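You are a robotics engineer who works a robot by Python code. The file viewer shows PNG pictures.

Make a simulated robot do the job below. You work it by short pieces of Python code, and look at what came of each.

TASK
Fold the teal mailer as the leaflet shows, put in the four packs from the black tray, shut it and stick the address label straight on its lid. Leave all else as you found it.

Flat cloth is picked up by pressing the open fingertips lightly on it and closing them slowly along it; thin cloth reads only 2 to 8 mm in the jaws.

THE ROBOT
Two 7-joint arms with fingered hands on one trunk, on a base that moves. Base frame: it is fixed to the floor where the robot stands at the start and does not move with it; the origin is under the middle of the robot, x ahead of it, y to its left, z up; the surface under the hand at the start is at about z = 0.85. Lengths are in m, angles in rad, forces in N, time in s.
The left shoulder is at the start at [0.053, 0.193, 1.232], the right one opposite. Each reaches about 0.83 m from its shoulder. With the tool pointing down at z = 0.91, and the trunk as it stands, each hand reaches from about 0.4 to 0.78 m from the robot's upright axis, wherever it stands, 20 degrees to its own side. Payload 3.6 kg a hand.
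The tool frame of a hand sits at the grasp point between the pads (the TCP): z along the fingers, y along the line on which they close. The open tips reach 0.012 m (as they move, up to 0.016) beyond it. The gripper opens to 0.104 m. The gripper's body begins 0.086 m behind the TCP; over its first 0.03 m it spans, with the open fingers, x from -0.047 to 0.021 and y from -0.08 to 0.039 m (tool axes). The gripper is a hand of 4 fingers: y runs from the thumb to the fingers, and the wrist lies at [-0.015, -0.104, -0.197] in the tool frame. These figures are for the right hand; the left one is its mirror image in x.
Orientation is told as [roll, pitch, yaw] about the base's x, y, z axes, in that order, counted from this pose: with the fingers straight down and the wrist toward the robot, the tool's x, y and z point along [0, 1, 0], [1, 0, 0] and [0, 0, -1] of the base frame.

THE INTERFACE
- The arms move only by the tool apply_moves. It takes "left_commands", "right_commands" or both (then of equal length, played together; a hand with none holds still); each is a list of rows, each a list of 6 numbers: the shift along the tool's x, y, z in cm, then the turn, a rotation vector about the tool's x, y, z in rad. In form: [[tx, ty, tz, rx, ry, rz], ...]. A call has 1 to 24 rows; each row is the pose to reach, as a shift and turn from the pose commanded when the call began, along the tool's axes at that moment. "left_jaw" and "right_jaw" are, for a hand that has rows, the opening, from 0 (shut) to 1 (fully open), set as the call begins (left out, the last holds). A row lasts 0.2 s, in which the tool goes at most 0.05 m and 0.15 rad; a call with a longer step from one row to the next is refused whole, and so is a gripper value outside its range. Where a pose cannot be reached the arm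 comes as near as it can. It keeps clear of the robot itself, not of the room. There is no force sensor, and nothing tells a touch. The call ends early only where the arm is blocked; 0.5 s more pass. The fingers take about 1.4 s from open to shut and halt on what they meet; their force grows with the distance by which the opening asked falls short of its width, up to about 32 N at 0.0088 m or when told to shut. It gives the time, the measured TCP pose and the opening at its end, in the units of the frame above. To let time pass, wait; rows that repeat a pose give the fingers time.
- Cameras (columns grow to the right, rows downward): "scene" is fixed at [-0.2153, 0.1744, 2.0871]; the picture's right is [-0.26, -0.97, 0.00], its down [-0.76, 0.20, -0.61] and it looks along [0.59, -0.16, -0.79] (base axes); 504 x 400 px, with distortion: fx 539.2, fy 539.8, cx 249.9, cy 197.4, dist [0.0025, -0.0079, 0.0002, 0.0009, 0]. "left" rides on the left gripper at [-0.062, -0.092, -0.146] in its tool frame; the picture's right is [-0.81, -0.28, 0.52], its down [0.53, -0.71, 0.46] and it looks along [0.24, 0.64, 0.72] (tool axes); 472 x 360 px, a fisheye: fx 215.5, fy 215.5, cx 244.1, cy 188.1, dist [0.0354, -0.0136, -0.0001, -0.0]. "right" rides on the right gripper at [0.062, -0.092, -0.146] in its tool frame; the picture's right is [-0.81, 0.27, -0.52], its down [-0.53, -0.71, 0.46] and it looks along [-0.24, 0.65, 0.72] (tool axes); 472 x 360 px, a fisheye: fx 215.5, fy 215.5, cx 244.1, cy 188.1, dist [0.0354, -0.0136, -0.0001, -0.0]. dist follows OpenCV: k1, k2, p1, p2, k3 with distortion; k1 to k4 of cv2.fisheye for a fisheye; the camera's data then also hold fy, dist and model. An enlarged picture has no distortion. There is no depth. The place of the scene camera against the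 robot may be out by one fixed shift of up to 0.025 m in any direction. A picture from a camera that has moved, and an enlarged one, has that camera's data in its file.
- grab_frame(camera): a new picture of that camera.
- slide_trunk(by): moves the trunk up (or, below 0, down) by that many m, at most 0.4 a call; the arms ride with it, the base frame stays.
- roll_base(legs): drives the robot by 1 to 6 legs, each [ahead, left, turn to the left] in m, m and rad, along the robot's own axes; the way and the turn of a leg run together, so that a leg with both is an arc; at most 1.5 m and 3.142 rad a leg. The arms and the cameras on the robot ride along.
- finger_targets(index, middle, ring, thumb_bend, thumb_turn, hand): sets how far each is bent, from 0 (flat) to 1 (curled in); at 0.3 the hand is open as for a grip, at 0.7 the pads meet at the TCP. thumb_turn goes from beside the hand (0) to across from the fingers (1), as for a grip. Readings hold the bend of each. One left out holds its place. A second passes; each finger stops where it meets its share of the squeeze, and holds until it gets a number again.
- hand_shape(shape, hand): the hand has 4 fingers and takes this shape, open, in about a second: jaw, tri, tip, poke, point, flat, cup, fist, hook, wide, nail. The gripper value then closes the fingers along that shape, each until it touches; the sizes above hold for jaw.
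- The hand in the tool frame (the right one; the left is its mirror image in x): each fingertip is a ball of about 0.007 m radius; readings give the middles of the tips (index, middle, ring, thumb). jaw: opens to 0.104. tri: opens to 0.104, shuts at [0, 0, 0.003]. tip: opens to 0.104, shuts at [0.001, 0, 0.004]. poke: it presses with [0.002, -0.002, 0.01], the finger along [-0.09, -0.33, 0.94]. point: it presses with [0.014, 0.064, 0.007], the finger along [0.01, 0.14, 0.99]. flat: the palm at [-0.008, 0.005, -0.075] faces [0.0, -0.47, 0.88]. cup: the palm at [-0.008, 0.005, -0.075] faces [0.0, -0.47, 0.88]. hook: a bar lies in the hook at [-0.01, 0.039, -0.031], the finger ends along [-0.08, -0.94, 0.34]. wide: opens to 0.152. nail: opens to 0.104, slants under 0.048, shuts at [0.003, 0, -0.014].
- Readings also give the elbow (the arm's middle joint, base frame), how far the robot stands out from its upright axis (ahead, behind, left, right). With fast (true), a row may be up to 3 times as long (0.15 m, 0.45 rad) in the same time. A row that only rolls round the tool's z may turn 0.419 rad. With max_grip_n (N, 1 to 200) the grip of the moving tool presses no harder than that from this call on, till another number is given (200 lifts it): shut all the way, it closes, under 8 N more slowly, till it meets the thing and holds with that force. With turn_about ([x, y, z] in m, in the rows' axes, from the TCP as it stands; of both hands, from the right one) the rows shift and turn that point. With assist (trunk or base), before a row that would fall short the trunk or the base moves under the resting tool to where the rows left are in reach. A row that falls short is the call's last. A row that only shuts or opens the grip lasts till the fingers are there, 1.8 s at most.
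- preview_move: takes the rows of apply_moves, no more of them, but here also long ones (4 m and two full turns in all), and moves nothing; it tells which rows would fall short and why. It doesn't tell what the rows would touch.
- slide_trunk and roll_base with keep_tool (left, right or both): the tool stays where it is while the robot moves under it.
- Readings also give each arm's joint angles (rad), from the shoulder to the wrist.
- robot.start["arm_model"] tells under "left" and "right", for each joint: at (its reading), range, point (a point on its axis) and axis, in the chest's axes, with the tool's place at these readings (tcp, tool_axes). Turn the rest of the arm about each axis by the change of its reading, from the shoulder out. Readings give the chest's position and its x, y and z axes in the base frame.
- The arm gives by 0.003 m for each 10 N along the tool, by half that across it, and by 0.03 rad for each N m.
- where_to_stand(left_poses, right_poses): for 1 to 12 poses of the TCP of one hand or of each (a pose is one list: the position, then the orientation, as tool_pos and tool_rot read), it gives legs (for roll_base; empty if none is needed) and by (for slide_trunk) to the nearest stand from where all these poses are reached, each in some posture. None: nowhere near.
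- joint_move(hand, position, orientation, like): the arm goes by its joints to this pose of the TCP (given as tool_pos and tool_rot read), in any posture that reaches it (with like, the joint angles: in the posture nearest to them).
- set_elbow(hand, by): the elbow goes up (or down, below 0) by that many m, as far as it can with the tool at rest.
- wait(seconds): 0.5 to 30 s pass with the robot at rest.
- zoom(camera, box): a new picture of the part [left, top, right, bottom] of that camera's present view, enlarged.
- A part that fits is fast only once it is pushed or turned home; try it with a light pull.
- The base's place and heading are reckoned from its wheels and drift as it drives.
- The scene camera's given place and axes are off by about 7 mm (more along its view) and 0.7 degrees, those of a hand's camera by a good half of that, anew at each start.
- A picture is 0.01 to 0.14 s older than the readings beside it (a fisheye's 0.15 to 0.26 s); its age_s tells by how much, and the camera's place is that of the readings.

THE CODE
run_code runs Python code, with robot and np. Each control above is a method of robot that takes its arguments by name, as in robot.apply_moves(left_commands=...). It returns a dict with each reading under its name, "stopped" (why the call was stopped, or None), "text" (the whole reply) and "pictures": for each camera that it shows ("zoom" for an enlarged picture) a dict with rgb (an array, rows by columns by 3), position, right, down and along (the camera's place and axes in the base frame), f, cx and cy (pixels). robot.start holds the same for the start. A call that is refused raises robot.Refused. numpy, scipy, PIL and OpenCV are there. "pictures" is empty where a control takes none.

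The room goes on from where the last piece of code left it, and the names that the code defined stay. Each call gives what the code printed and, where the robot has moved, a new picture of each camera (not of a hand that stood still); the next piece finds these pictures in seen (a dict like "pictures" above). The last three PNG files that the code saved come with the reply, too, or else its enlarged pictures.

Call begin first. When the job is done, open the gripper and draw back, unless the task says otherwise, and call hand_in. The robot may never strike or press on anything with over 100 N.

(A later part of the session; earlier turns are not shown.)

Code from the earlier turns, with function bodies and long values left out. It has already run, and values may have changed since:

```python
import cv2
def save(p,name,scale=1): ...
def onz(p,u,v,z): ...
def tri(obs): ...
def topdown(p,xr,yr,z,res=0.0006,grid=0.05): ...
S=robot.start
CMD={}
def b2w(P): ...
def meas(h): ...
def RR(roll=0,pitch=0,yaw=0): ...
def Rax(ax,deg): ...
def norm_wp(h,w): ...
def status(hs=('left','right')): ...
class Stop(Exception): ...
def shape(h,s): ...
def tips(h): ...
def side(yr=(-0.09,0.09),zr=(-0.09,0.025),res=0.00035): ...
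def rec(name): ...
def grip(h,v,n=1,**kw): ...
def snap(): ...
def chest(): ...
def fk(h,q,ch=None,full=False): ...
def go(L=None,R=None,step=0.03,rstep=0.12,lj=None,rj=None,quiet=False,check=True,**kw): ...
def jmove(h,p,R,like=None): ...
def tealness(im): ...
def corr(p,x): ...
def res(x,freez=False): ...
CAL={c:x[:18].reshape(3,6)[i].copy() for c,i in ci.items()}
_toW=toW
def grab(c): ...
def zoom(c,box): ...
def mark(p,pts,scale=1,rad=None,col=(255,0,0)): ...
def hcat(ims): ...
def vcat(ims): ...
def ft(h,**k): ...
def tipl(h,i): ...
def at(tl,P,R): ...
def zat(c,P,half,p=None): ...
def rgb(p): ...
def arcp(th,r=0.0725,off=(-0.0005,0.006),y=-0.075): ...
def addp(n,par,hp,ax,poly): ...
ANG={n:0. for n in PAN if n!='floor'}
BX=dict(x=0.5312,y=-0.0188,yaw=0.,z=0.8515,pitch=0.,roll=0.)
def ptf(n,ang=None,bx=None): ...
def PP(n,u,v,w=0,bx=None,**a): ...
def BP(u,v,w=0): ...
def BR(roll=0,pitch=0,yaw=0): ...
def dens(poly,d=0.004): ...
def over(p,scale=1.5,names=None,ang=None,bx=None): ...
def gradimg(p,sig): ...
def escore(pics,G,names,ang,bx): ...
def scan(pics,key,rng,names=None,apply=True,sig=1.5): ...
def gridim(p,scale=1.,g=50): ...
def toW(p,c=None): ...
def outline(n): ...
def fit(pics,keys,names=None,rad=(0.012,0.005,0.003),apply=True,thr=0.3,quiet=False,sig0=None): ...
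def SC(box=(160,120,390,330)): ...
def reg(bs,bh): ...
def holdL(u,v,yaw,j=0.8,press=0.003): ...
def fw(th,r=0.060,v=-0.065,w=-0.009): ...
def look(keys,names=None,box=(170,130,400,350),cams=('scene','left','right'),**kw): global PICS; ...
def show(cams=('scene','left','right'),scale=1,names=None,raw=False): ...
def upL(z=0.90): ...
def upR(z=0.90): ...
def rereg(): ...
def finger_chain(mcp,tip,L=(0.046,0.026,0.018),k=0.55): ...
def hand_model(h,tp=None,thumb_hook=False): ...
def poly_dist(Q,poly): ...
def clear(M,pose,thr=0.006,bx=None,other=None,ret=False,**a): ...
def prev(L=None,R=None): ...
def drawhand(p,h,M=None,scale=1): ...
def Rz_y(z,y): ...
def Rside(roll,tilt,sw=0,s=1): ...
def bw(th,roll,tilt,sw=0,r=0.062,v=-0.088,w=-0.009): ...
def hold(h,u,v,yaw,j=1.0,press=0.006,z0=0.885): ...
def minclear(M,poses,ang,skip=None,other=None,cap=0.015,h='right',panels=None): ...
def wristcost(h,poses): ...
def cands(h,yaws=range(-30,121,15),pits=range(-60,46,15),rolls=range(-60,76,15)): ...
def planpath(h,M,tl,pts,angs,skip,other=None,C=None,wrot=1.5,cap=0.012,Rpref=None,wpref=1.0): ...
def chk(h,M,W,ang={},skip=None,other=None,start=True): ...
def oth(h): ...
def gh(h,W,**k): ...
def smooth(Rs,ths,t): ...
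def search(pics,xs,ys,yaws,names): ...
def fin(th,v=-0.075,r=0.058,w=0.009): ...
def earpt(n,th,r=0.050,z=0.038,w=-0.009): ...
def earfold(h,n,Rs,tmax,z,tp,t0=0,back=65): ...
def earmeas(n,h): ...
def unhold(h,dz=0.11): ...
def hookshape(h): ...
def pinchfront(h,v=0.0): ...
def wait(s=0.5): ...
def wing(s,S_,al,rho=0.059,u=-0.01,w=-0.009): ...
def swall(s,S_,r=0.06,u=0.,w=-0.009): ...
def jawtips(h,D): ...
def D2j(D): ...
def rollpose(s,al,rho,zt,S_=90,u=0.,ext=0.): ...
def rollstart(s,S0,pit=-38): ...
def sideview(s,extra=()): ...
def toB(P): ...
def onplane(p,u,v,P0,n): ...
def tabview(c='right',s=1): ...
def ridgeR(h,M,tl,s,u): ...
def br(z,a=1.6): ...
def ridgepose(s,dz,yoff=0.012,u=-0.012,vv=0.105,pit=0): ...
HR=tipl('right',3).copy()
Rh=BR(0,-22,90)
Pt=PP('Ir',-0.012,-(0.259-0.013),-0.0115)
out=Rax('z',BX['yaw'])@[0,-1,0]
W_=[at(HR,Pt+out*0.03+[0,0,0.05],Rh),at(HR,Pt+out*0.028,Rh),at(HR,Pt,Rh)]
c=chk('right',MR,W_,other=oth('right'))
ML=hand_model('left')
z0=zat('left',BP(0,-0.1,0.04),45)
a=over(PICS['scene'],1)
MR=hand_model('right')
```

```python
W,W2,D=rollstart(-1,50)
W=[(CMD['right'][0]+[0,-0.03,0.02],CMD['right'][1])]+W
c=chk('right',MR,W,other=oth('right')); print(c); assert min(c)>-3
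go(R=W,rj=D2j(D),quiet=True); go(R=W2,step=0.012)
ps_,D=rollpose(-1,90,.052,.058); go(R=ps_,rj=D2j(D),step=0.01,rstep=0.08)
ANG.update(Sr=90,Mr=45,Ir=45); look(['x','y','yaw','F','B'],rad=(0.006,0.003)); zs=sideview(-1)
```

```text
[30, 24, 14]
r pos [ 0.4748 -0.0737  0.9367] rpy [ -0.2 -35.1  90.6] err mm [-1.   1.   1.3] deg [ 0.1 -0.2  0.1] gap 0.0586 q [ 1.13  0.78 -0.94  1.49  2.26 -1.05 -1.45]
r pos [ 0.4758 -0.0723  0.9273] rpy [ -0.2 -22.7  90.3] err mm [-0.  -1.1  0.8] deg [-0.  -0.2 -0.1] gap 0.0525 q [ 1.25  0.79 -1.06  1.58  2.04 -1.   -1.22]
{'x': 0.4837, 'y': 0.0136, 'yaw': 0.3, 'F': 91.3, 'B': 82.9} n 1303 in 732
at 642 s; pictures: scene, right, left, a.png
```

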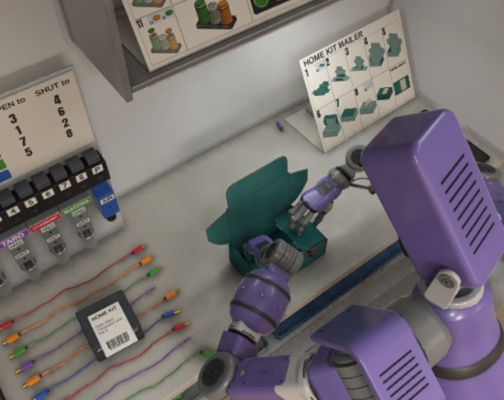

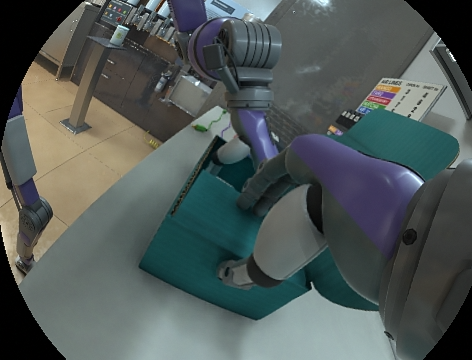

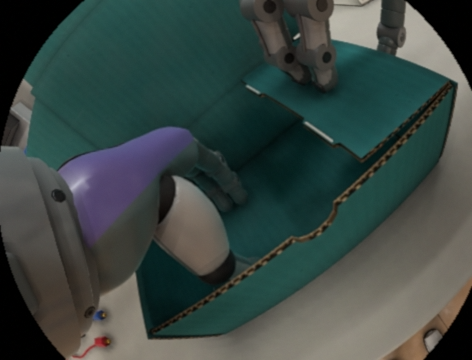

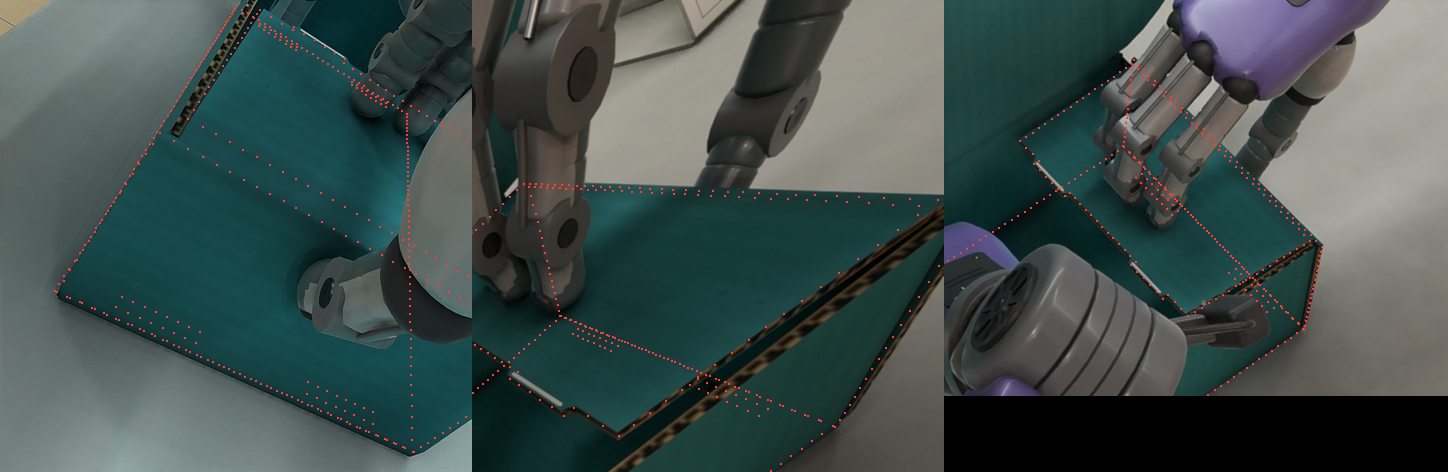

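```python
ims=[]
for al,rho,zt in [(102,.052,.057),(114,.052,.055),(126,.051,.053),(138,.049,.05),(150,.047,.047),(158,.046,.045),(166,.045,.042),(174,.044,.04),(180,.043,.038)]:
    ps_,D=rollpose(-1,al,rho,zt); go(R=ps_,rj=D2j(D),step=0.007,rstep=0.08,quiet=True)
    if al>160: wait(0.5); print(al,round(D-0.015,4),S['right_finger_gap'],((meas('right')[0]-CMD['right'][0])*1000).round(1)); ims.append(br(zat('left',BP(0.0,-0.097,0.005),25),2.4))
save(hcat(ims),'a.png')
```

```text
166 0.0207 0.0228 [1.  0.9 2.5]
174 0.0148 0.0146 [-0.8 -0.7  3.1]
180 0.0099 0.013 [-0.3  1.   1. ]
at 651 s; pictures: scene, right, a.png
```

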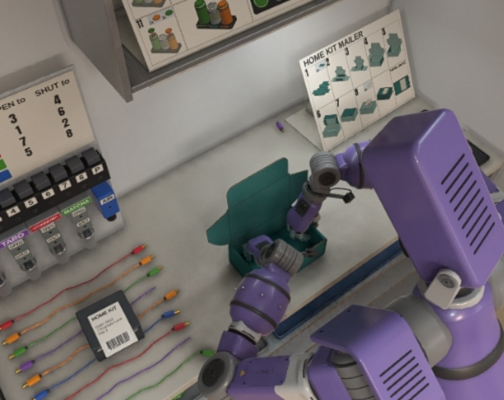

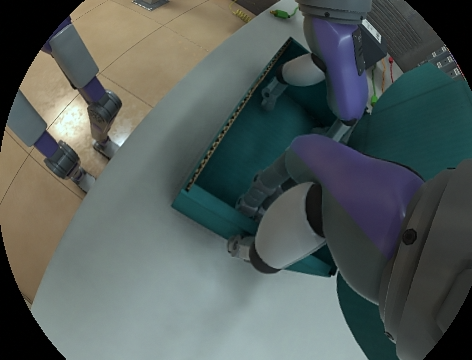

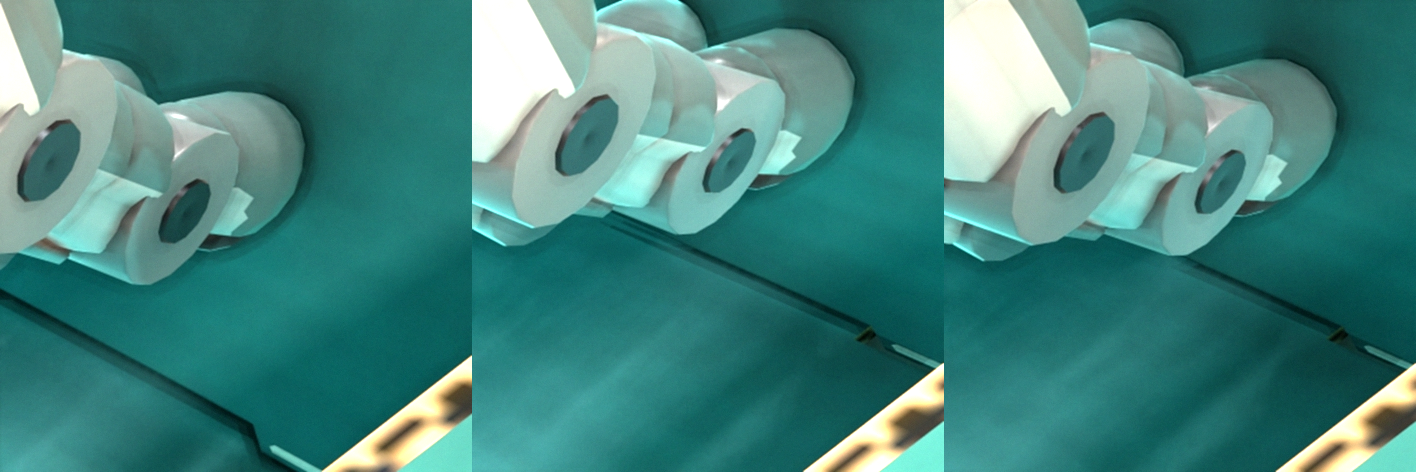

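```python
grip('right',0.3,n=3); wait(0.5); a=br(zat('left',BP(0.0,-0.09,0.01),35),2.4)
go(R=(CMD['right'][0]+[0,0.005,0.0],BR(0,5,90)),rj=0.65,quiet=True); go(R=(CMD['right'][0]+[0,0,0.08],BR(0,0,90)),step=0.02,quiet=True)
shape('right','tip'); grip('right',0.75); wait(1); MR=hand_model('right')
ANG.update(Sr=87,Mr=50,Ir=92); look(['x','y','yaw','F','B'],rad=(0.006,0.003))
save(hcat([a,over(zat('left',BP(0.0,-0.08,0.04),60),1,['Sr','Ir']),over(zat('scene',BP(0,-0.09,0.05),40),1,['Sr','Ir'])]),'a.png')
```

```text
{'x': 0.4842, 'y': 0.016, 'yaw': 0.2, 'F': 90.6, 'B': 84.0} n 1178 in 693
at 659 s; pictures: scene, right, a.png
```

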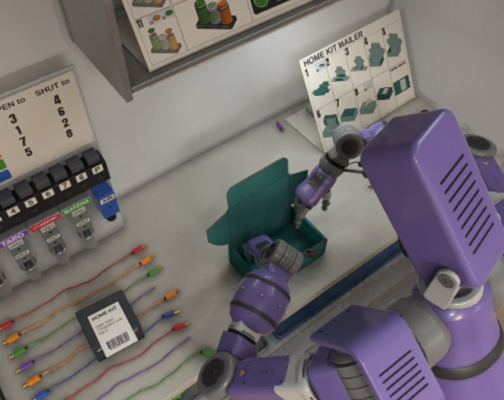

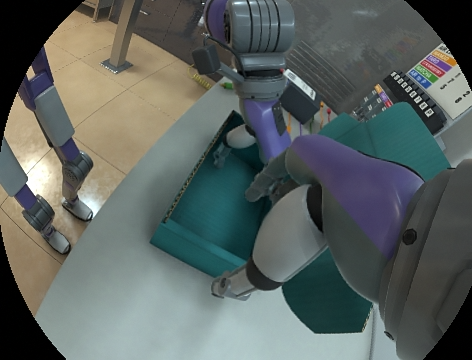

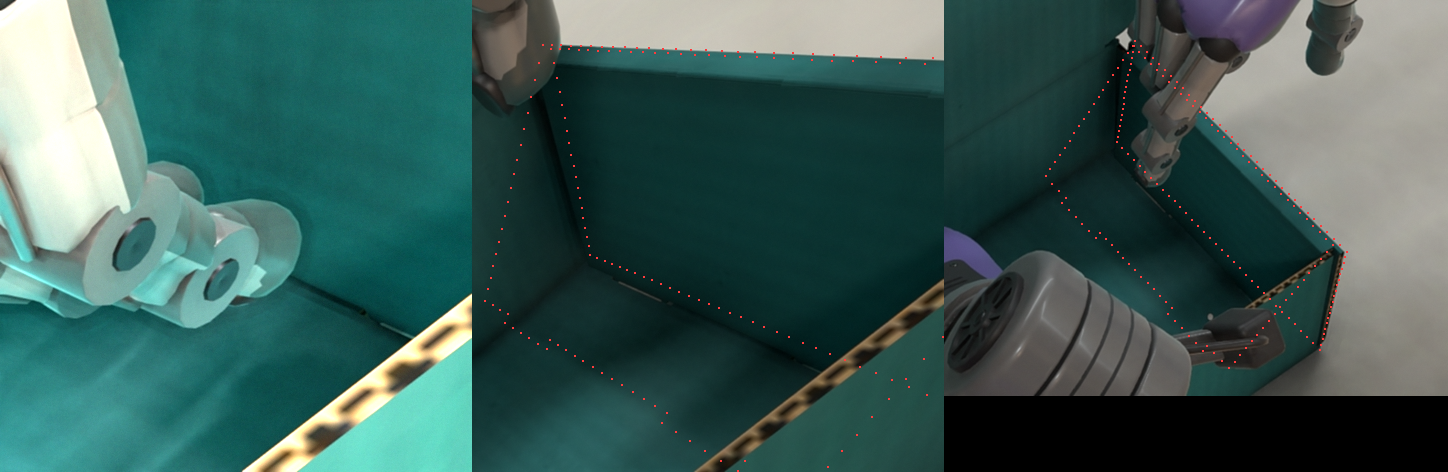

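```python
ANG.update(Sr=90,Mr=85,Ir=95)
go(R=[ridgepose(-1,0.05,vv=0.103),ridgepose(-1,0.004,vv=0.103)],quiet=True,step=0.02)
go(R=ridgepose(-1,-0.010,vv=0.103),step=0.002); wait(1); a=br(zat('left',BP(0.015,-0.097,0.01),30),2.4)
go(R=ridgepose(-1,0.004,vv=0.103),step=0.004,quiet=True); go(R=ridgepose(-1,0.07,vv=0.103),quiet=True)
b=br(zat('left',BP(0.015,-0.097,0.01),30),2.4)
unhold('left',0.11); shape('right','jaw')
go(L=([0.44,0.16,1.0],RR(0,0,-30)),R=([0.50,-0.42,1.0],RR(0,0,0)),quiet=True)
look(['x','y','yaw','F','B','lid','Sl','Sr'],rad=(0.006,0.003))
save(hcat([a,b,rgb(zat('scene',BP(0,0,0.08),75))]),'a.png')
```

```text
r pos [ 0.4733 -0.0966  0.9006] rpy [-0.6 -0.4 90.4] err mm [0.8 2.5 6.1] deg [ 0.4 -0.6  0.2] gap 0.0783 q [ 1.45  0.77 -1.28  1.65  1.7  -1.07 -0.89]
{'x': 0.4841, 'y': 0.0163, 'yaw': -0.3, 'F': 89.7, 'B': 83.0, 'lid': 3.1, 'Sl': 84.7, 'Sr': 87.9} n 1295 in 685
at 673 s; pictures: scene, right, left, a.png
```

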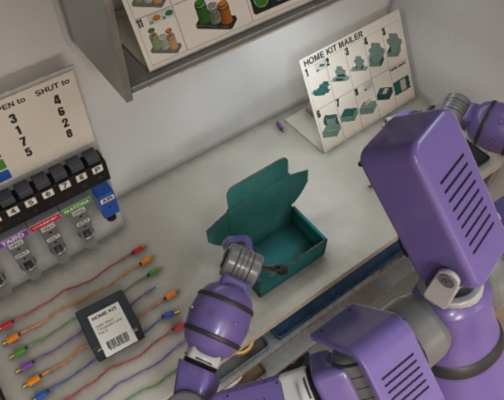

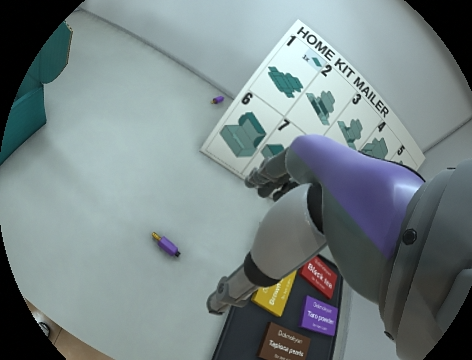

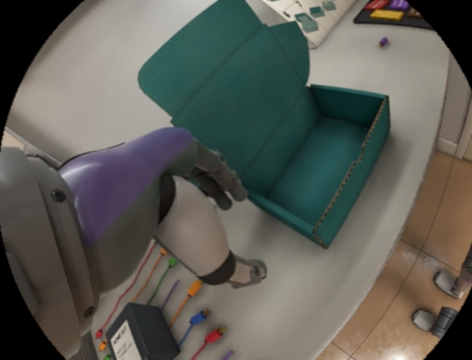

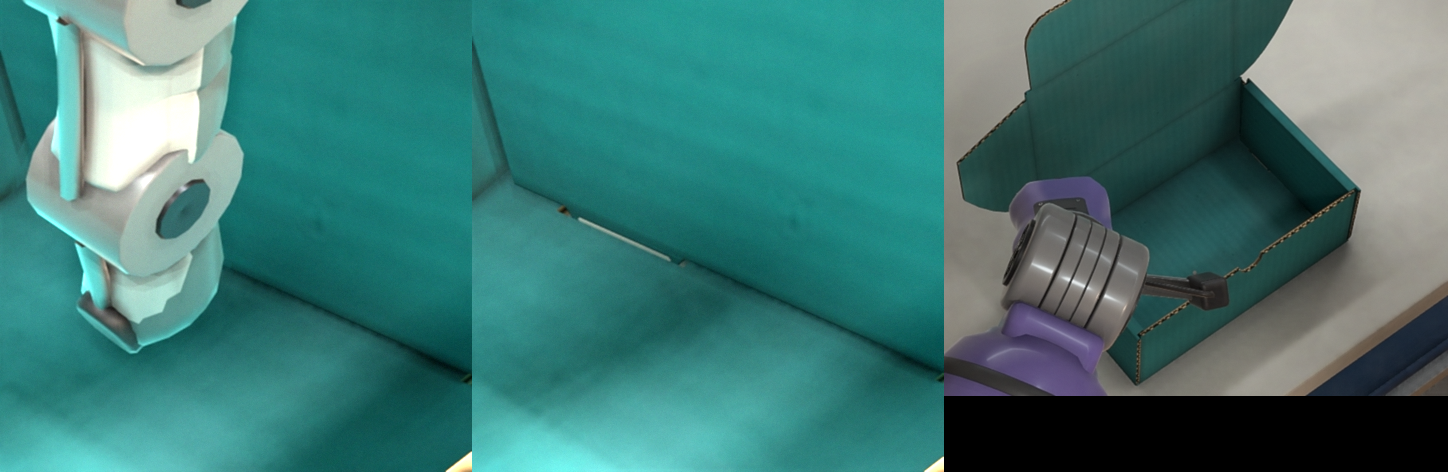

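```python
print(b2w(S['right_elbow']),S['stands out'])
ANG.update(Sl=88,Sr=88)
ps0=corr(_toW(robot.start['pictures']['scene']),CAL['scene'])
go(R=([0.50,-0.56,0.99],RR(-15,5,-20)),rj=1)
pa=grab('right'); za=zat('right',[0.52,-0.55,0.86],110)
save(hcat([topdown(ps0,(0.33,0.75),(-0.75,-0.30),0.862,0.0008),topdown(pa,(0.33,0.75),(-0.75,-0.30),0.862,0.0008)]),'a.png')
```

```text
[ 0.1156 -0.5035  1.2123] [0.572, 0.26, 0.529, 0.562]
r pos [ 0.5019 -0.5592  0.9897] rpy [-15.    5.2 -19.9] err mm [ 1.9  0.8 -0.3] deg [0.1 0.1 0.1] gap 0.1041 q [ 1.59  1.37 -1.24  1.49  1.03 -1.14  0.47]
at 674 s; pictures: scene, right, a.png
```

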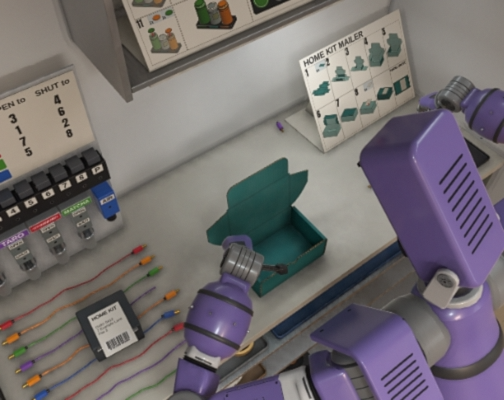

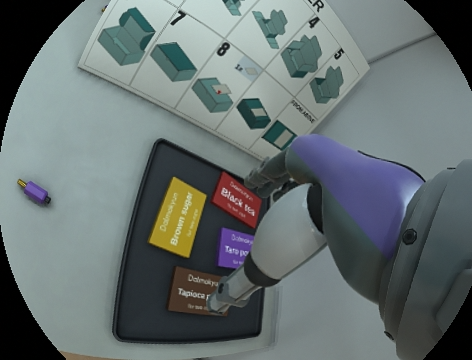

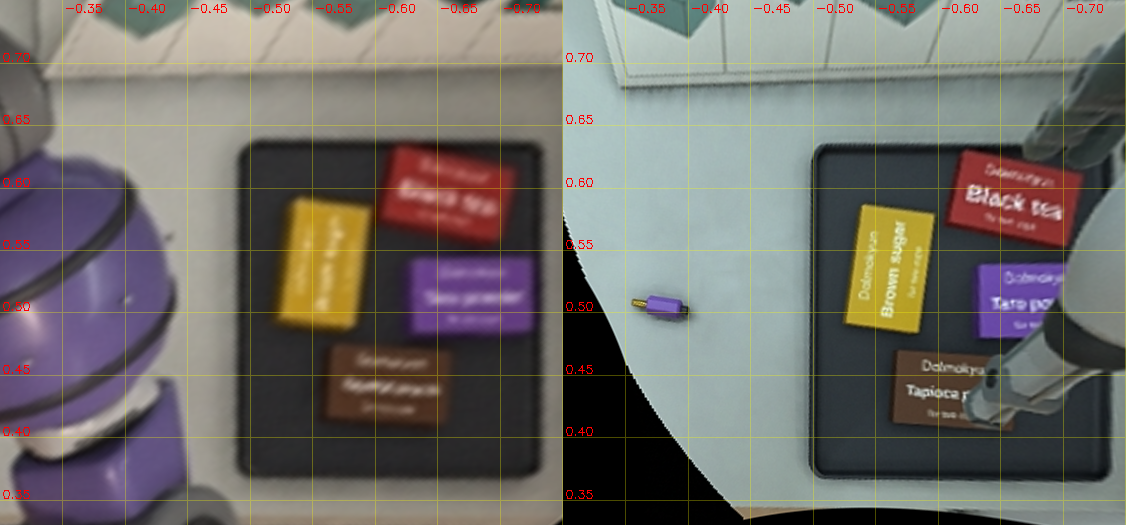

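```python
print(b2w(S['right_elbow']),S['stands out'])
go(R=([0.44,-0.53,0.99],RR(-25,-10,-45)))
pb=grab('right'); zb=zat('right',[0.52,-0.60,0.86],100)
print(b2w(S['right_elbow']),S['stands out'])
save(hcat([topdown(pb,(0.30,0.75),(-0.85,-0.45),0.862,0.0008),cv2.resize(rgb(zb),None,fx=1.2,fy=1.2)]),'a.png')
```

```text
[ 0.1478 -0.4927  1.2057] [0.576, 0.26, 0.529, 0.609]
r pos [ 0.4411 -0.5292  0.9907] rpy [-24.7 -10.6 -45.2] err mm [1.1 0.8 0.7] deg [-0.2 -0.6 -0.1] gap 0.1041 q [ 1.49  1.4  -1.3   1.92  0.52 -1.61  1.25]
[ 0.1311 -0.4971  1.1977] [0.504, 0.26, 0.529, 0.593]
at 676 s; pictures: scene, right, a.png
```

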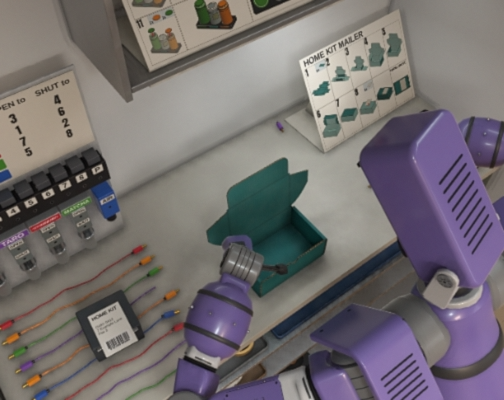

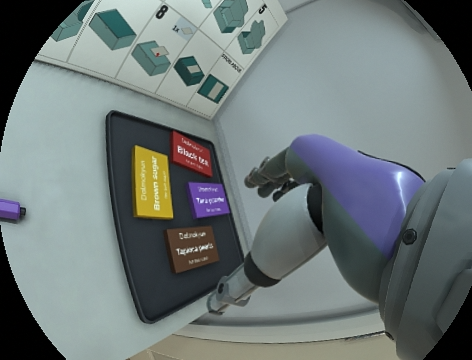

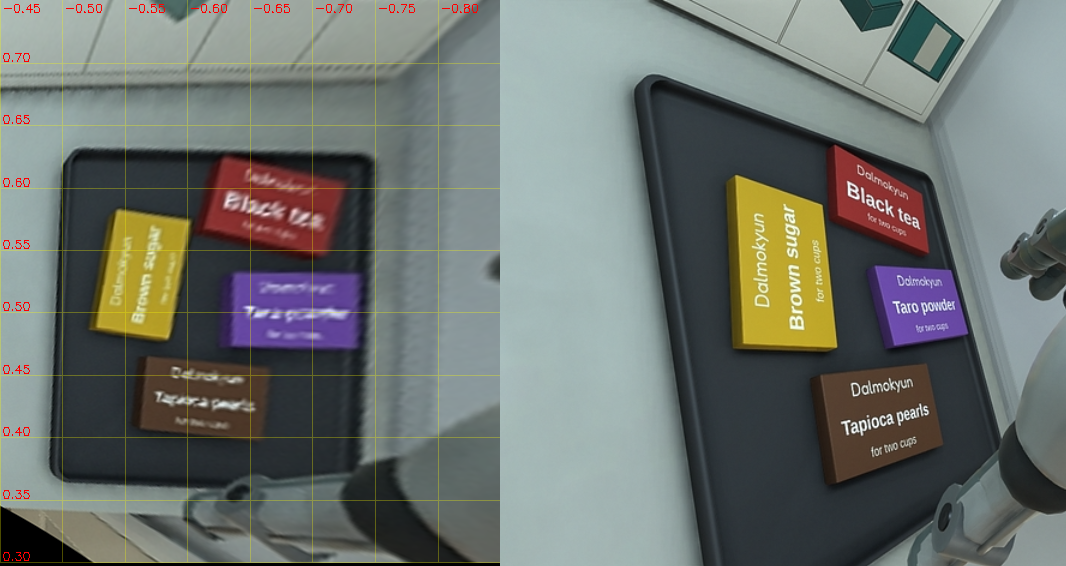

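```python
cz=lambda x,y:((x-500)/1.2,y/1.2)
Y=[tri([(zb,*cz(*a)),(pa,*b)]) for a,b in [((736,176),(172,176)),((822,204),(207,192)),((836,350),(192,257)),((745,346),(148,243))]]
for X,e in Y: print(X,np.round(e,4))
ZT=np.mean([X[2] for X,e in Y])
quads={'yellow':[(736,176),(822,204),(836,350),(745,346)],'red':[(833,145),(921,187),(929,252),(840,209)],'purple':[(876,266),(951,272),(967,335),(893,344)],'brown':[(820,375),(928,364),(943,445),(836,482)]}
PK_={}
for k,q in quads.items():
    P=np.array([onz(zb,*cz(*a),ZT) for a in q]); e1=(P[1]-P[0]+P[2]-P[3])/2; e2=(P[0]-P[3]+P[1]-P[2])/2
    print(k,P.mean(0),np.linalg.norm(e1).round(4),np.linalg.norm(e2).round(4),np.degrees(np.arctan2(e1[1],e1[0])).round(1),np.degrees(np.arctan2(e2[1],e2[0])).round(1))
    PK_[k]=P
print('yellow bottom corner',onplane(zb,*cz(734,350),PK_['yellow'][3],[0.13,0.99,0]))
```

```text
[ 0.576 -0.533  0.876] [0.0032 0.0032]
[ 0.5724 -0.5905  0.874 ] [0.0054 0.0054]
[ 0.4827 -0.5976  0.8479] [0.0042 0.0042]
[ 0.4879 -0.5244  0.8663] [0.0023 0.0023]
yellow [ 0.5278 -0.5612  0.8661] 0.057 0.0956 -98.7 -10.4
red [ 0.5851 -0.6664  0.8661] 0.0977 0.0581 -101.7 -13.2
purple [ 0.4995 -0.681   0.8661] 0.0969 0.0569 -92.1 -4.0
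brown [ 0.4308 -0.61    0.8661] 0.0976 0.0569 -96.0 -7.3
yellow bottom corner [ 0.4859 -0.5249  0.8575]
at 676 s; pictures: none, as the robot has not moved
```

```python
def packmask(im,k):
    hsv=cv2.cvtColor(im,cv2.COLOR_RGB2HSV); H,Sa,V=[hsv[...,i].astype(int) for i in range(3)]
    m={'yellow':(H>17)&(H<35)&(Sa>130)&(V>70),'red':((H<5)|(H>170))&(Sa>120)&(V>55),'purple':(H>122)&(H<145)&(Sa>110)&(V>60),'brown':(H>=4)&(H<17)&(Sa>70)&(V>30)}[k]
    return cv2.morphologyEx(m.astype(np.uint8),cv2.MORPH_CLOSE,np.ones((9,9),np.uint8))
def packfit(p,k,c,z=0.866,hw=0.08):
    xr=(c[0]-hw,c[0]+hw);yr=(c[1]-hw,c[1]+hw); im=topdown(p,xr,yr,z,0.0004,0); m=packmask(im,k)
    cs=cv2.findContours(m,cv2.RETR_EXTERNAL,cv2.CHAIN_APPROX_SIMPLE)[0]; cn=max(cs,key=cv2.contourArea); rc=cv2.minAreaRect(cn); bp=cv2.boxPoints(rc)
    P=np.c_[xr[1]-bp[:,1]*0.0004,yr[1]-bp[:,0]*0.0004]; e=[P[1]-P[0],P[2]-P[1]]; e.sort(key=np.linalg.norm)
    an=(np.degrees(np.arctan2(e[0][1],e[0][0]))+135)%180-135
    im=topdown(p,xr,yr,z,0.0004,0.02); cv2.polylines(im,[bp.astype(np.int32)],True,(0,255,0),1)
    print(k,P.mean(0),np.round([np.linalg.norm(x) for x in e],4),round(an,1)); return P.mean(0),an,im
wait(0.5); zb=zat('right',[0.52,-0.60,0.86],100)
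ims=[packfit(zb,k,PK_[k].mean(0))[2] for k in ('yellow','brown','purple','red')]
go(R=([0.527,-0.58,0.94],RR(0,0,-99)),rj=0.85); wait(0.6); print(b2w(S['right_elbow']),S['stands out'])
z2=zat('right',[0.528,-0.56,0.866],110); ims.append(packfit(z2,'yellow',PK_['yellow'].mean(0))[2])
save(vcat([hcat(ims[:3]),hcat(ims[3:]+[cv2.resize(rgb(z2),(400,400))])]),'a.png')
```

```text
yellow [ 0.5334 -0.5546] [0.0628 0.0968] -98.1
brown [ 0.438  -0.6042] [0.0579 0.1009] -4.0
purple [ 0.5083 -0.6701] [0.059  0.1047] 0.4
red [ 0.5874 -0.6519] [0.0631 0.1011] -12.1
r pos [ 0.5275 -0.5805  0.9408] rpy [ -0.3  -0.1 -98.7] err mm [ 0.5 -0.5  0.8] deg [-0.1  0.3  0.3] gap 0.0889 q [ 1.54  0.97 -1.14  0.99  0.7  -1.6   1.71]
[ 0.2404 -0.4364  1.1603] [0.622, 0.26, 0.529, 0.647]
yellow [ 0.5358 -0.556 ] [0.058  0.0939] -98.1
at 680 s; pictures: scene, right, a.png
```

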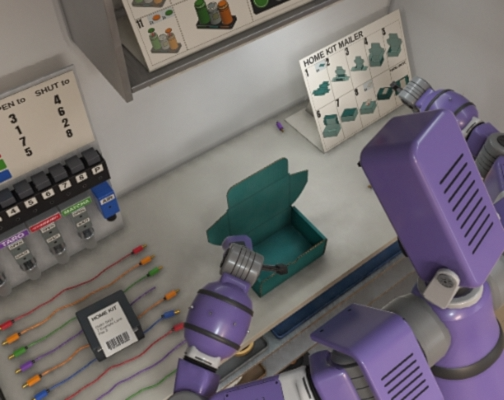

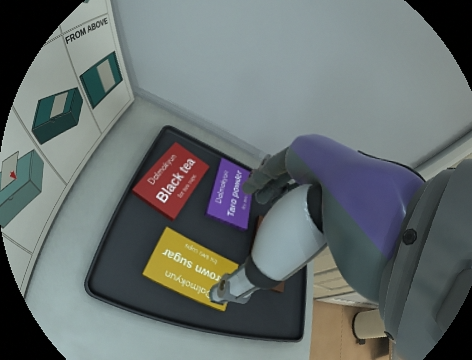

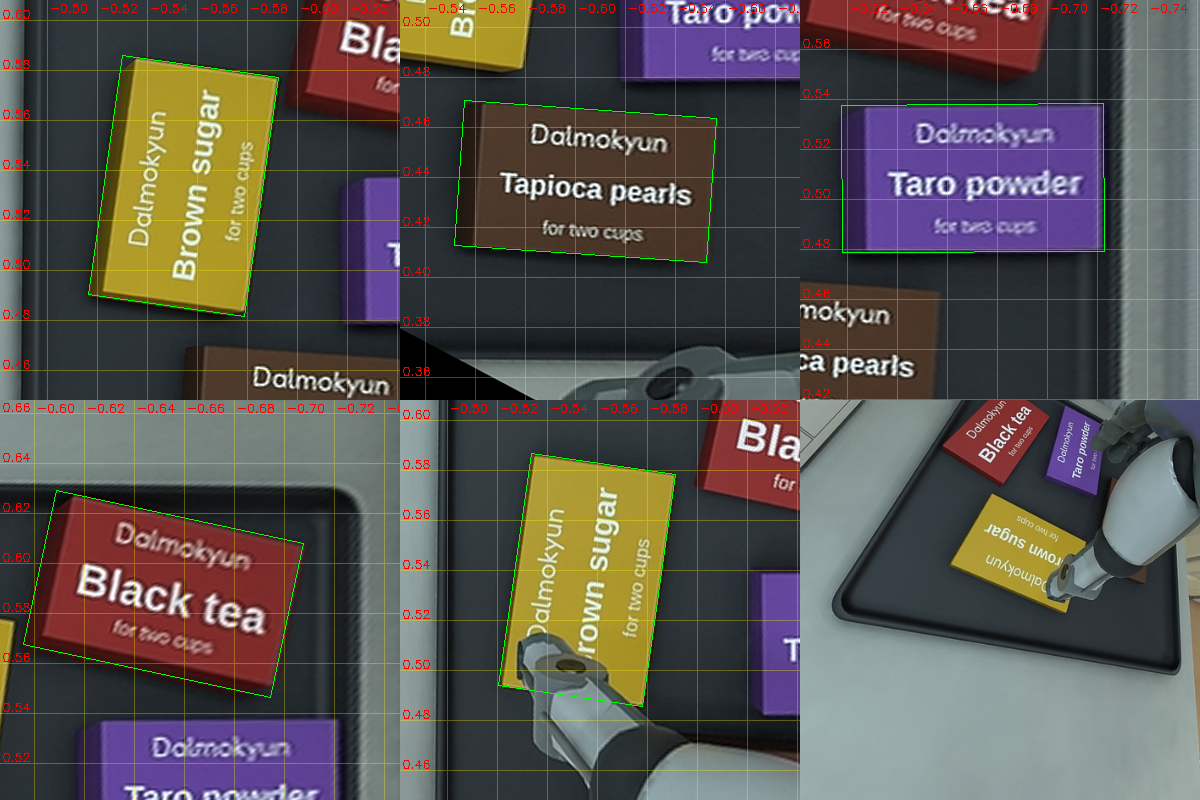

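```python
status()
p=grab('scene'); r=grab('right')
save(hcat([rgb(p),rgb(r)]),'a.png')
import inspect
```

```text
l pos [0.4393 0.161  1.0012] rpy [  0.3  -0.2 -29.7] err mm [-0.7  1.   1.2] deg [ 0.2 -0.3  0.3] gap 0.056 q [ 1.11  1.05 -0.71  2.31  1.01 -1.31  0.52]
r pos [ 0.5276 -0.5802  0.9407] rpy [ -0.3  -0.1 -98.7] err mm [ 0.6 -0.2  0.7] deg [-0.1  0.3  0.3] gap 0.0889 q [ 1.54  0.97 -1.14  0.99  0.7  -1.6   1.71]
at 680 s; pictures: a.png
```

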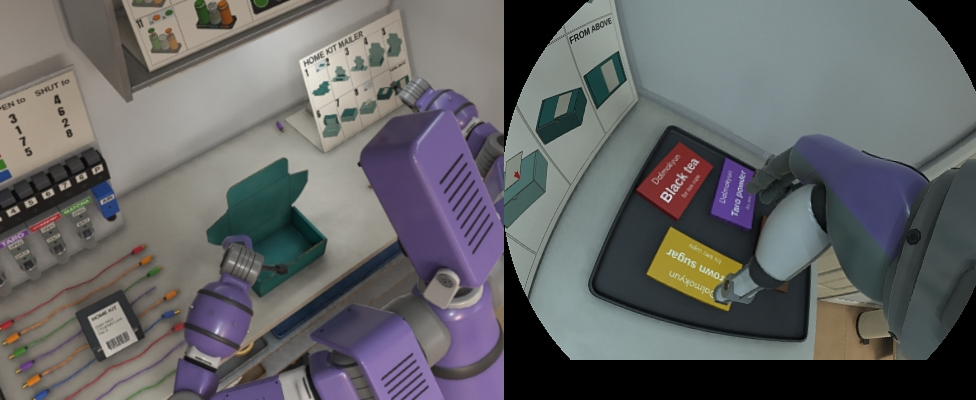

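```python
z=zoom('scene',[295,10,425,160])
z2=zoom('right',[0,0,150,240])
save(z['rgb'],'a.png'); save(z2['rgb'],'b.png')
r=grab('right')
im=topdown(r,(0.34,0.68),(-0.78,-0.46),0.866,0.0005,0.02); save(im,'c.png')
print(tips('right')); print(PK_)
```

```text
[[ 0.5262 -0.6318  0.9368]
 [ 0.5099 -0.6287  0.9368]
 [ 0.4931 -0.6271  0.9401]
 [ 0.536  -0.5284  0.9383]]
{'yellow': array([[ 0.5786, -0.5411,  0.8661],
       [ 0.5711, -0.5985,  0.8661],
       [ 0.476 , -0.5802,  0.8661],
       [ 0.4856, -0.5249,  0.8661]]), 'red': array([[ 0.6202, -0.6235,  0.8661],
       [ 0.6065, -0.7227,  0.8661],
       [ 0.5438, -0.7058,  0.8661],
       [ 0.5697, -0.6138,  0.8661]]), 'purple': array([[ 0.5294, -0.6346,  0.8661],
       [ 0.5264, -0.7314,  0.8661],
       [ 0.469 , -0.7275,  0.8661],
       [ 0.4733, -0.6306,  0.8661]]), 'brown': array([[ 0.4639, -0.5646,  0.8661],
       [ 0.4541, -0.6627,  0.8661],
       [ 0.3972, -0.6544,  0.8661],
       [ 0.4079, -0.5584,  0.8661]])}
at 680 s; pictures: a.png, b.png, c.png
```

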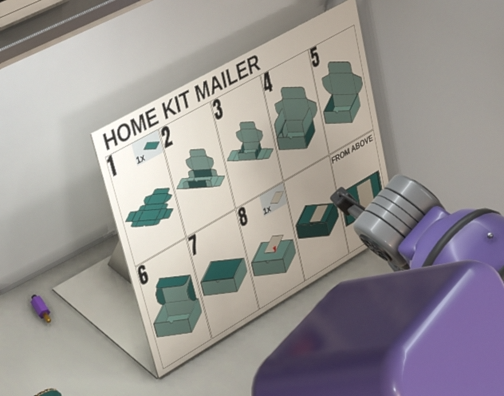

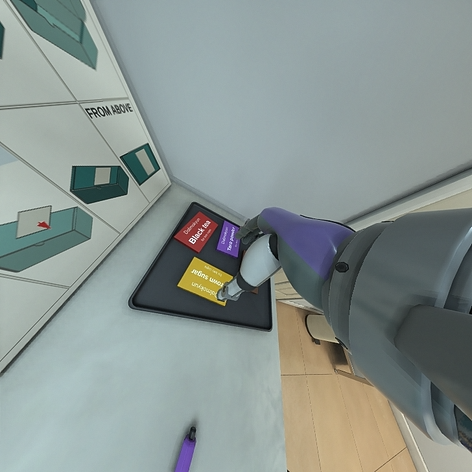

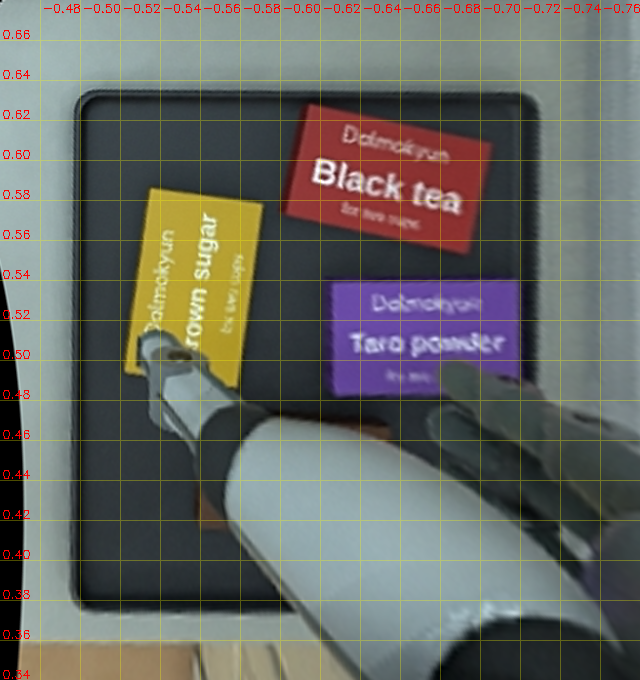

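```python
R=RR(0,0,-98); c=np.array([0.5358,-0.5562,0]); 
P=c+R[:,0]*0.007+R[:,1]*0.001
go(R=(np.r_[P[:2],0.895],R),rj=0.70,step=0.02); wait(0.6)
print(tips('right'), S['right_fingertips'])
r=grab('right'); im=topdown(r,(0.44,0.64),(-0.68,-0.48),0.866,0.0004,0.02); save(hcat([rgb(r),im]),'a.png')
```

```text
r pos [ 0.5432 -0.5578  0.8946] rpy [  0.   -0.2 -98.1] err mm [ 0.6  0.3 -0.4] deg [-0.2  0.  -0.1] gap 0.0673 q [ 1.48  0.88 -1.15  0.91  0.66 -1.53  1.75]
[[ 0.5435 -0.6019  0.8907]
 [ 0.526  -0.5988  0.8905]
 [ 0.5096 -0.597   0.8945]
 [ 0.5485 -0.5136  0.8915]] [[0.0067, 0.0437, 0.004], [-0.0111, 0.0431, 0.0042], [-0.0276, 0.0437, 0.0002], [-0.0008, -0.0444, 0.0028]]
at 681 s; pictures: scene, right, a.png
```

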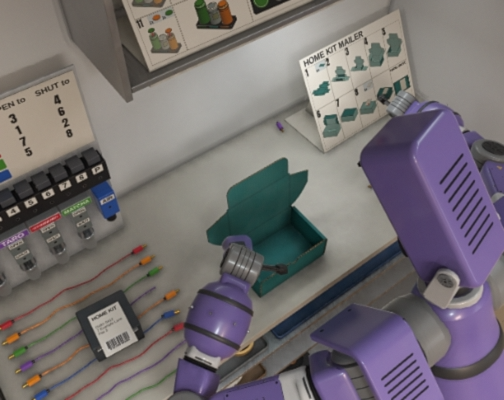

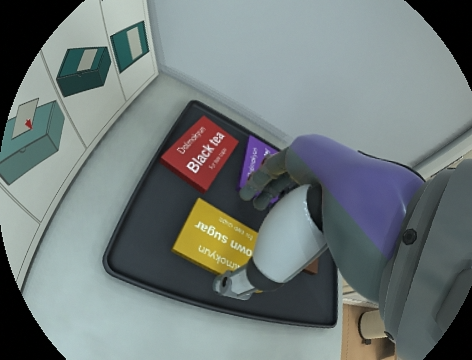

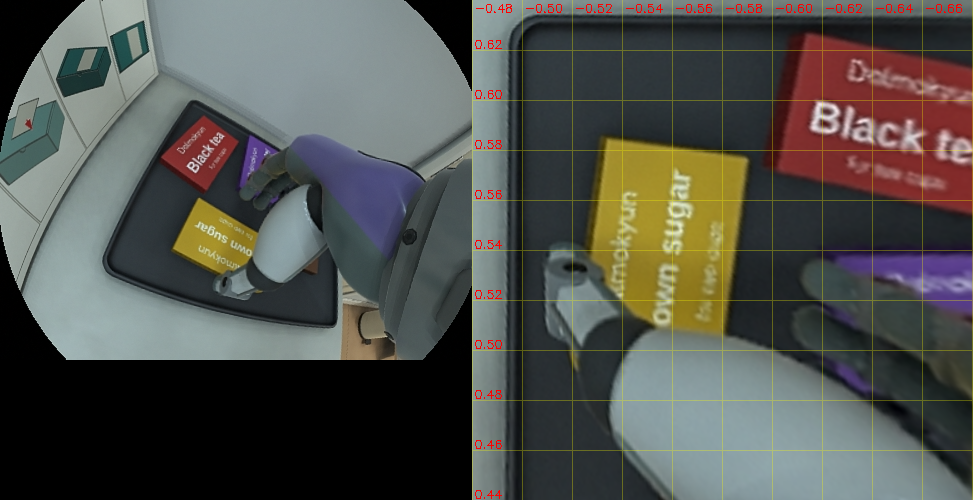

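```python
gh('right',(np.r_[CMD['right'][0][:2],0.8662],None),step=0.01)
print(tips('right'))
r=grip('right',0.0,1,max_grip_n=8); status(['right']); print(tips('right'))
gh('right',(CMD['right'][0]+[0,0,0.04],None),step=0.008); wait(0.5)
r=grab('right'); save(rgb(r),'a.png'); print(S['right_fingertips'])
```

```text
r pos [ 0.5443 -0.5562  0.8659] rpy [ -0.1  -0.1 -98.1] err mm [ 1.7  2.  -0.3] deg [-0.1  0.1 -0.1] gap 0.0726 q [ 1.45  0.83 -1.15  0.83  0.65 -1.46  1.76]
[[ 0.5448 -0.6004  0.862 ]
 [ 0.5272 -0.5973  0.8618]
 [ 0.5108 -0.5956  0.8658]
 [ 0.5497 -0.5121  0.863 ]]
r pos [ 0.5438 -0.5562  0.866 ] rpy [  0.   -0.1 -98.1] err mm [ 1.2  1.9 -0.2] deg [-0.1  0.  -0.1] gap 0.0536 q [ 1.44  0.83 -1.15  0.83  0.65 -1.46  1.76]
[[ 0.5453 -0.5889  0.8621]
 [ 0.5274 -0.5865  0.8624]
 [ 0.5128 -0.5836  0.8652]
 [ 0.5487 -0.5197  0.8632]]
r pos [ 0.5421 -0.558   0.9063] rpy [  0.   -0.2 -98.1] err mm [-0.5  0.1  0.1] deg [-0.2  0.  -0.1] gap 0.0524 q [ 1.49  0.88 -1.12  0.93  0.65 -1.56  1.74]
[[0.006, 0.0321, 0.004], [-0.0111, 0.0319, 0.0037], [-0.0271, 0.0304, 0.0006], [-0.0006, -0.037, 0.0034]]
at 685 s; pictures: scene, right, a.png
```

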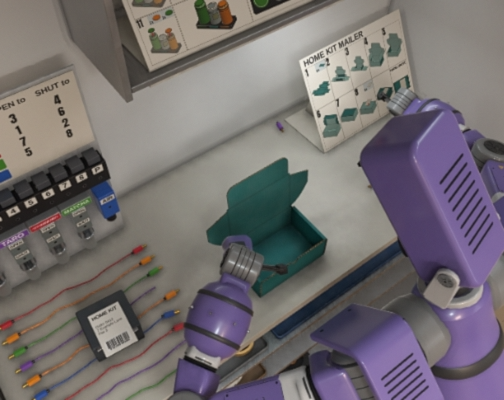

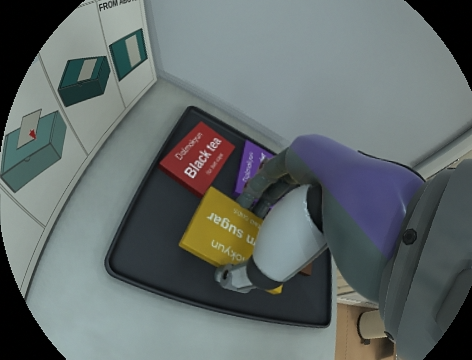

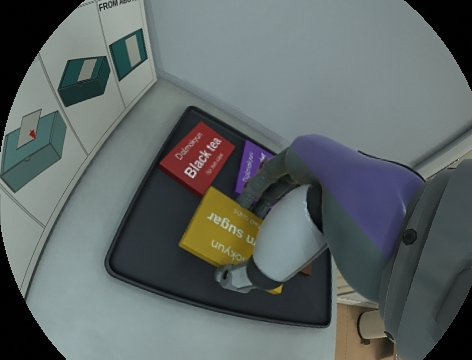

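```python
M=hand_model('right')
Rb=BR(0,0,0)
Pc=BP(0.004,0.0)
Pt=Pc+Rb[:,0]*0.007+Rb[:,1]*0.002
print(Pt)
Mo=hand_model('right',tp=[[0.0067, 0.0437, 0.004], [-0.0111, 0.0431, 0.0042], [-0.0276, 0.0437, 0.0002], [-0.0008, -0.0444, 0.0028]])
for z in (0.96,0.92,0.89,0.866):
    print(z,clear(M,(np.r_[Pt[:2],z],Rb),0.02,other=oth('left')),'|',clear(Mo,(np.r_[Pt[:2],z],Rb),0.02))
W=[(np.array([0.52,-0.54,0.99]),RR(0,0,-95)),(np.array([0.47,-0.3,1.0]),RR(0,0,-45)),(np.r_[Pt[0]-0.02,Pt[1],0.99],Rb)]
print(chk('right',M,W,other=oth('left')))
print(prev(None,W+[(np.r_[Pt[:2],0.866],Rb)]))
```

```text
[0.4901 0.0232 0.8515]
0.96 lid/idxP:19 lid/idxM:20 lid/midP:16 lid/midM:17 lid/ringP:20 | lid/idxP:15 lid/idxM:15 lid/idxT:16 lid/midP:12 lid/midM:13 lid/midT:15 lid/ringP:15 lid/ringM:15 lid/ringT:16
0.92 F/thP:18 F/thT:19 B/midM:20 lid/idxP:16 lid/idxM:17 lid/midP:13 lid/midM:14 lid/ringP:17 lid/ringM:18 | F/thP:14 F/thT:15 B/idxM:14 B/idxT:15 B/midM:13 B/midT:14 B/ringM:15 B/ringT:16 lid/idxP:12 lid/idxM:12 lid/idxT:13 lid/midP:10 lid/midM:11 lid/midT:12 lid/ringP:12 lid/ringM:12 lid/ringT:13
0.89 F/thP:14 F/thT:15 B/idxP:14 B/idxM:15 B/idxT:18 B/midP:11 B/midM:12 B/midT:17 B/ringP:16 B/ringM:17 B/ringT:20 lid/idxP:14 lid/idxM:15 lid/midP:11 lid/midM:12 lid/ringP:15 lid/ringM:16 | F/thP:8 F/thT:9 B/idxP:11 B/idxM:9 B/idxT:10 B/midP:8 B/midM:8 B/midT:9 B/ringP:11 B/ringM:9 B/ringT:10 lid/idxP:10 lid/idxM:11 lid/midP:8 lid/midM:9 lid/ringP:10 lid/ringM:11 lid/ringT:18
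0.866 floor/idxM:17 floor/idxT:2 floor/midM:16 floor/midT:3 floor/ringT:6 floor/thT:2 F/thB:18 F/thP:14 F/thT:15 B/idxP:11 B/idxM:12 B/idxT:15 B/midP:8 B/midM:9 B/midT:14 B/ringP:12 B/ringM:13 B/ringT:17 lid/midP:18 lid/ringP:20 table/idxM:19 table/idxT:4 table/midM:18 table/midT:5 table/ringT:8 table/thT:4 | floor/idxM:19 floor/idxT:2 floor/midM:18 floor/midT:2 floor/ringT:6 floor/thT:3 F/thB:15 F/thP:8 F/thT:9 B/idxP:8 B/idxM:6 B/idxT:7 B/midP:5 B/midM:5 B/midT:6 B/ringP:7 B/ringM:6 B/ringT:7 lid/idxP:17 lid/idxM:18 lid/midP:15 lid/midM:17 lid/ringP:14 lid/ringM:15 table/idxT:4 table/midM:20 table/midT:4 table/ringT:8 table/thT:5
[-107, -54, 30]
reach ok
None
at 685 s; pictures: scene
```

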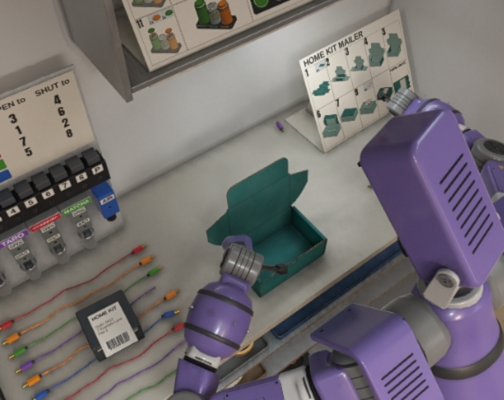

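```python
print(chk('right',M,W+[(np.r_[Pt[:2],0.95],Rb),(np.r_[Pt[:2],0.87],Rb)],other=oth('right')))
print(clear(M,(np.r_[Pt[:2],0.99],Rb),0.02,other=oth('right')))
```

```text
[23, 30, 30, 15, 6]
lid/midP:18 lid/midM:19
at 685 s; pictures: none, as the robot has not moved
```

```python
go(L=(np.array([0.43,0.22,1.02]),RR(0,0,-40)),quiet=True)
go(R=[(CMD['right'][0]+[-0.01,0.005,0.04],None)]+W+[(np.r_[Pt[:2],0.96],Rb)],step=0.025,rstep=0.1); wait(0.6)
r=grab('right'); z=zat('scene',BP(0,0,0.05),80)
save(hcat([rgb(r),rgb(z)]),'a.png')
```

```text
r pos [0.4904 0.0242 0.959 ] rpy [-0.1  0.1 -0.6] err mm [ 0.2  1.  -1. ] deg [-0.1  0.1 -0.3] gap 0.0525 q [ 1.57  0.34 -1.4   1.92  0.59 -1.67  1.44]
at 694 s; pictures: scene, right, left, a.png
```

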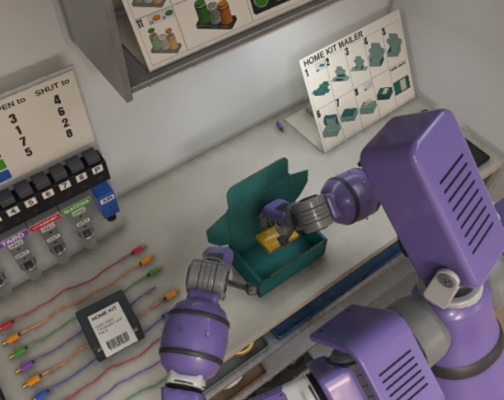

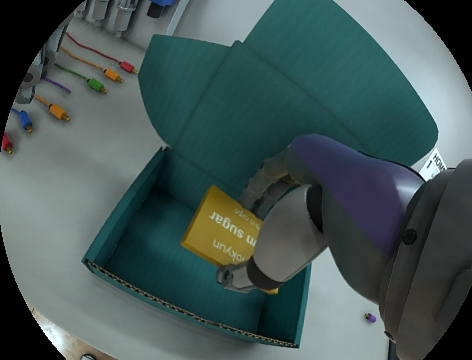

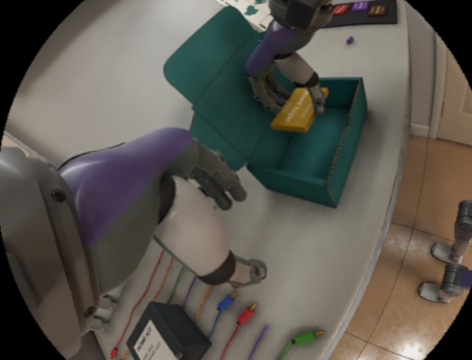

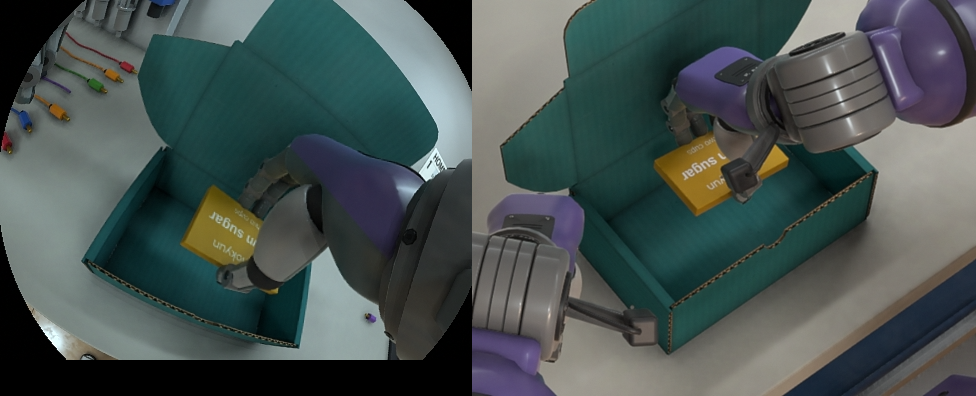

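```python
gh('right',(np.r_[Pt[:2],0.885],None),step=0.02,quiet=True)
gh('right',(np.r_[Pt[:2],0.8655],None),step=0.007)
grip('right',0.63,3); wait(0.5); print(tips('right'))
gh('right',[(np.r_[Pt[:2],0.90],None),(np.r_[Pt[0]-0.005,Pt[1],0.97],None),(np.r_[Pt[0]-0.03,Pt[1]-0.04,1.0],None)],step=0.02); wait(0.5)
r=grab('right'); z=zat('scene',BP(0,0,0.05),80)
save(hcat([rgb(r),rgb(z)]),'a.png')
```

```text
r pos [0.4911 0.0251 0.869 ] rpy [-0.2 -0.3 -0.5] err mm [0.9 1.9 3.5] deg [-0.2 -0.3 -0.2] gap 0.0517 q [ 1.44  0.34 -1.52  1.79  0.42 -1.49  1.49]
[[ 0.5303  0.0284  0.8612]
 [ 0.5304  0.0123  0.8624]
 [ 0.5313 -0.004   0.8657]
 [ 0.4498  0.0245  0.8633]]
r pos [ 0.4593 -0.0171  0.9995] rpy [ 0.  -0.1 -0.8] err mm [-0.8 -0.3 -0.5] deg [-0.  -0.1 -0.5] gap 0.0662 q [ 1.61  0.47 -1.33  2.14  0.68 -1.77  1.46]
at 701 s; pictures: scene, right, a.png
```

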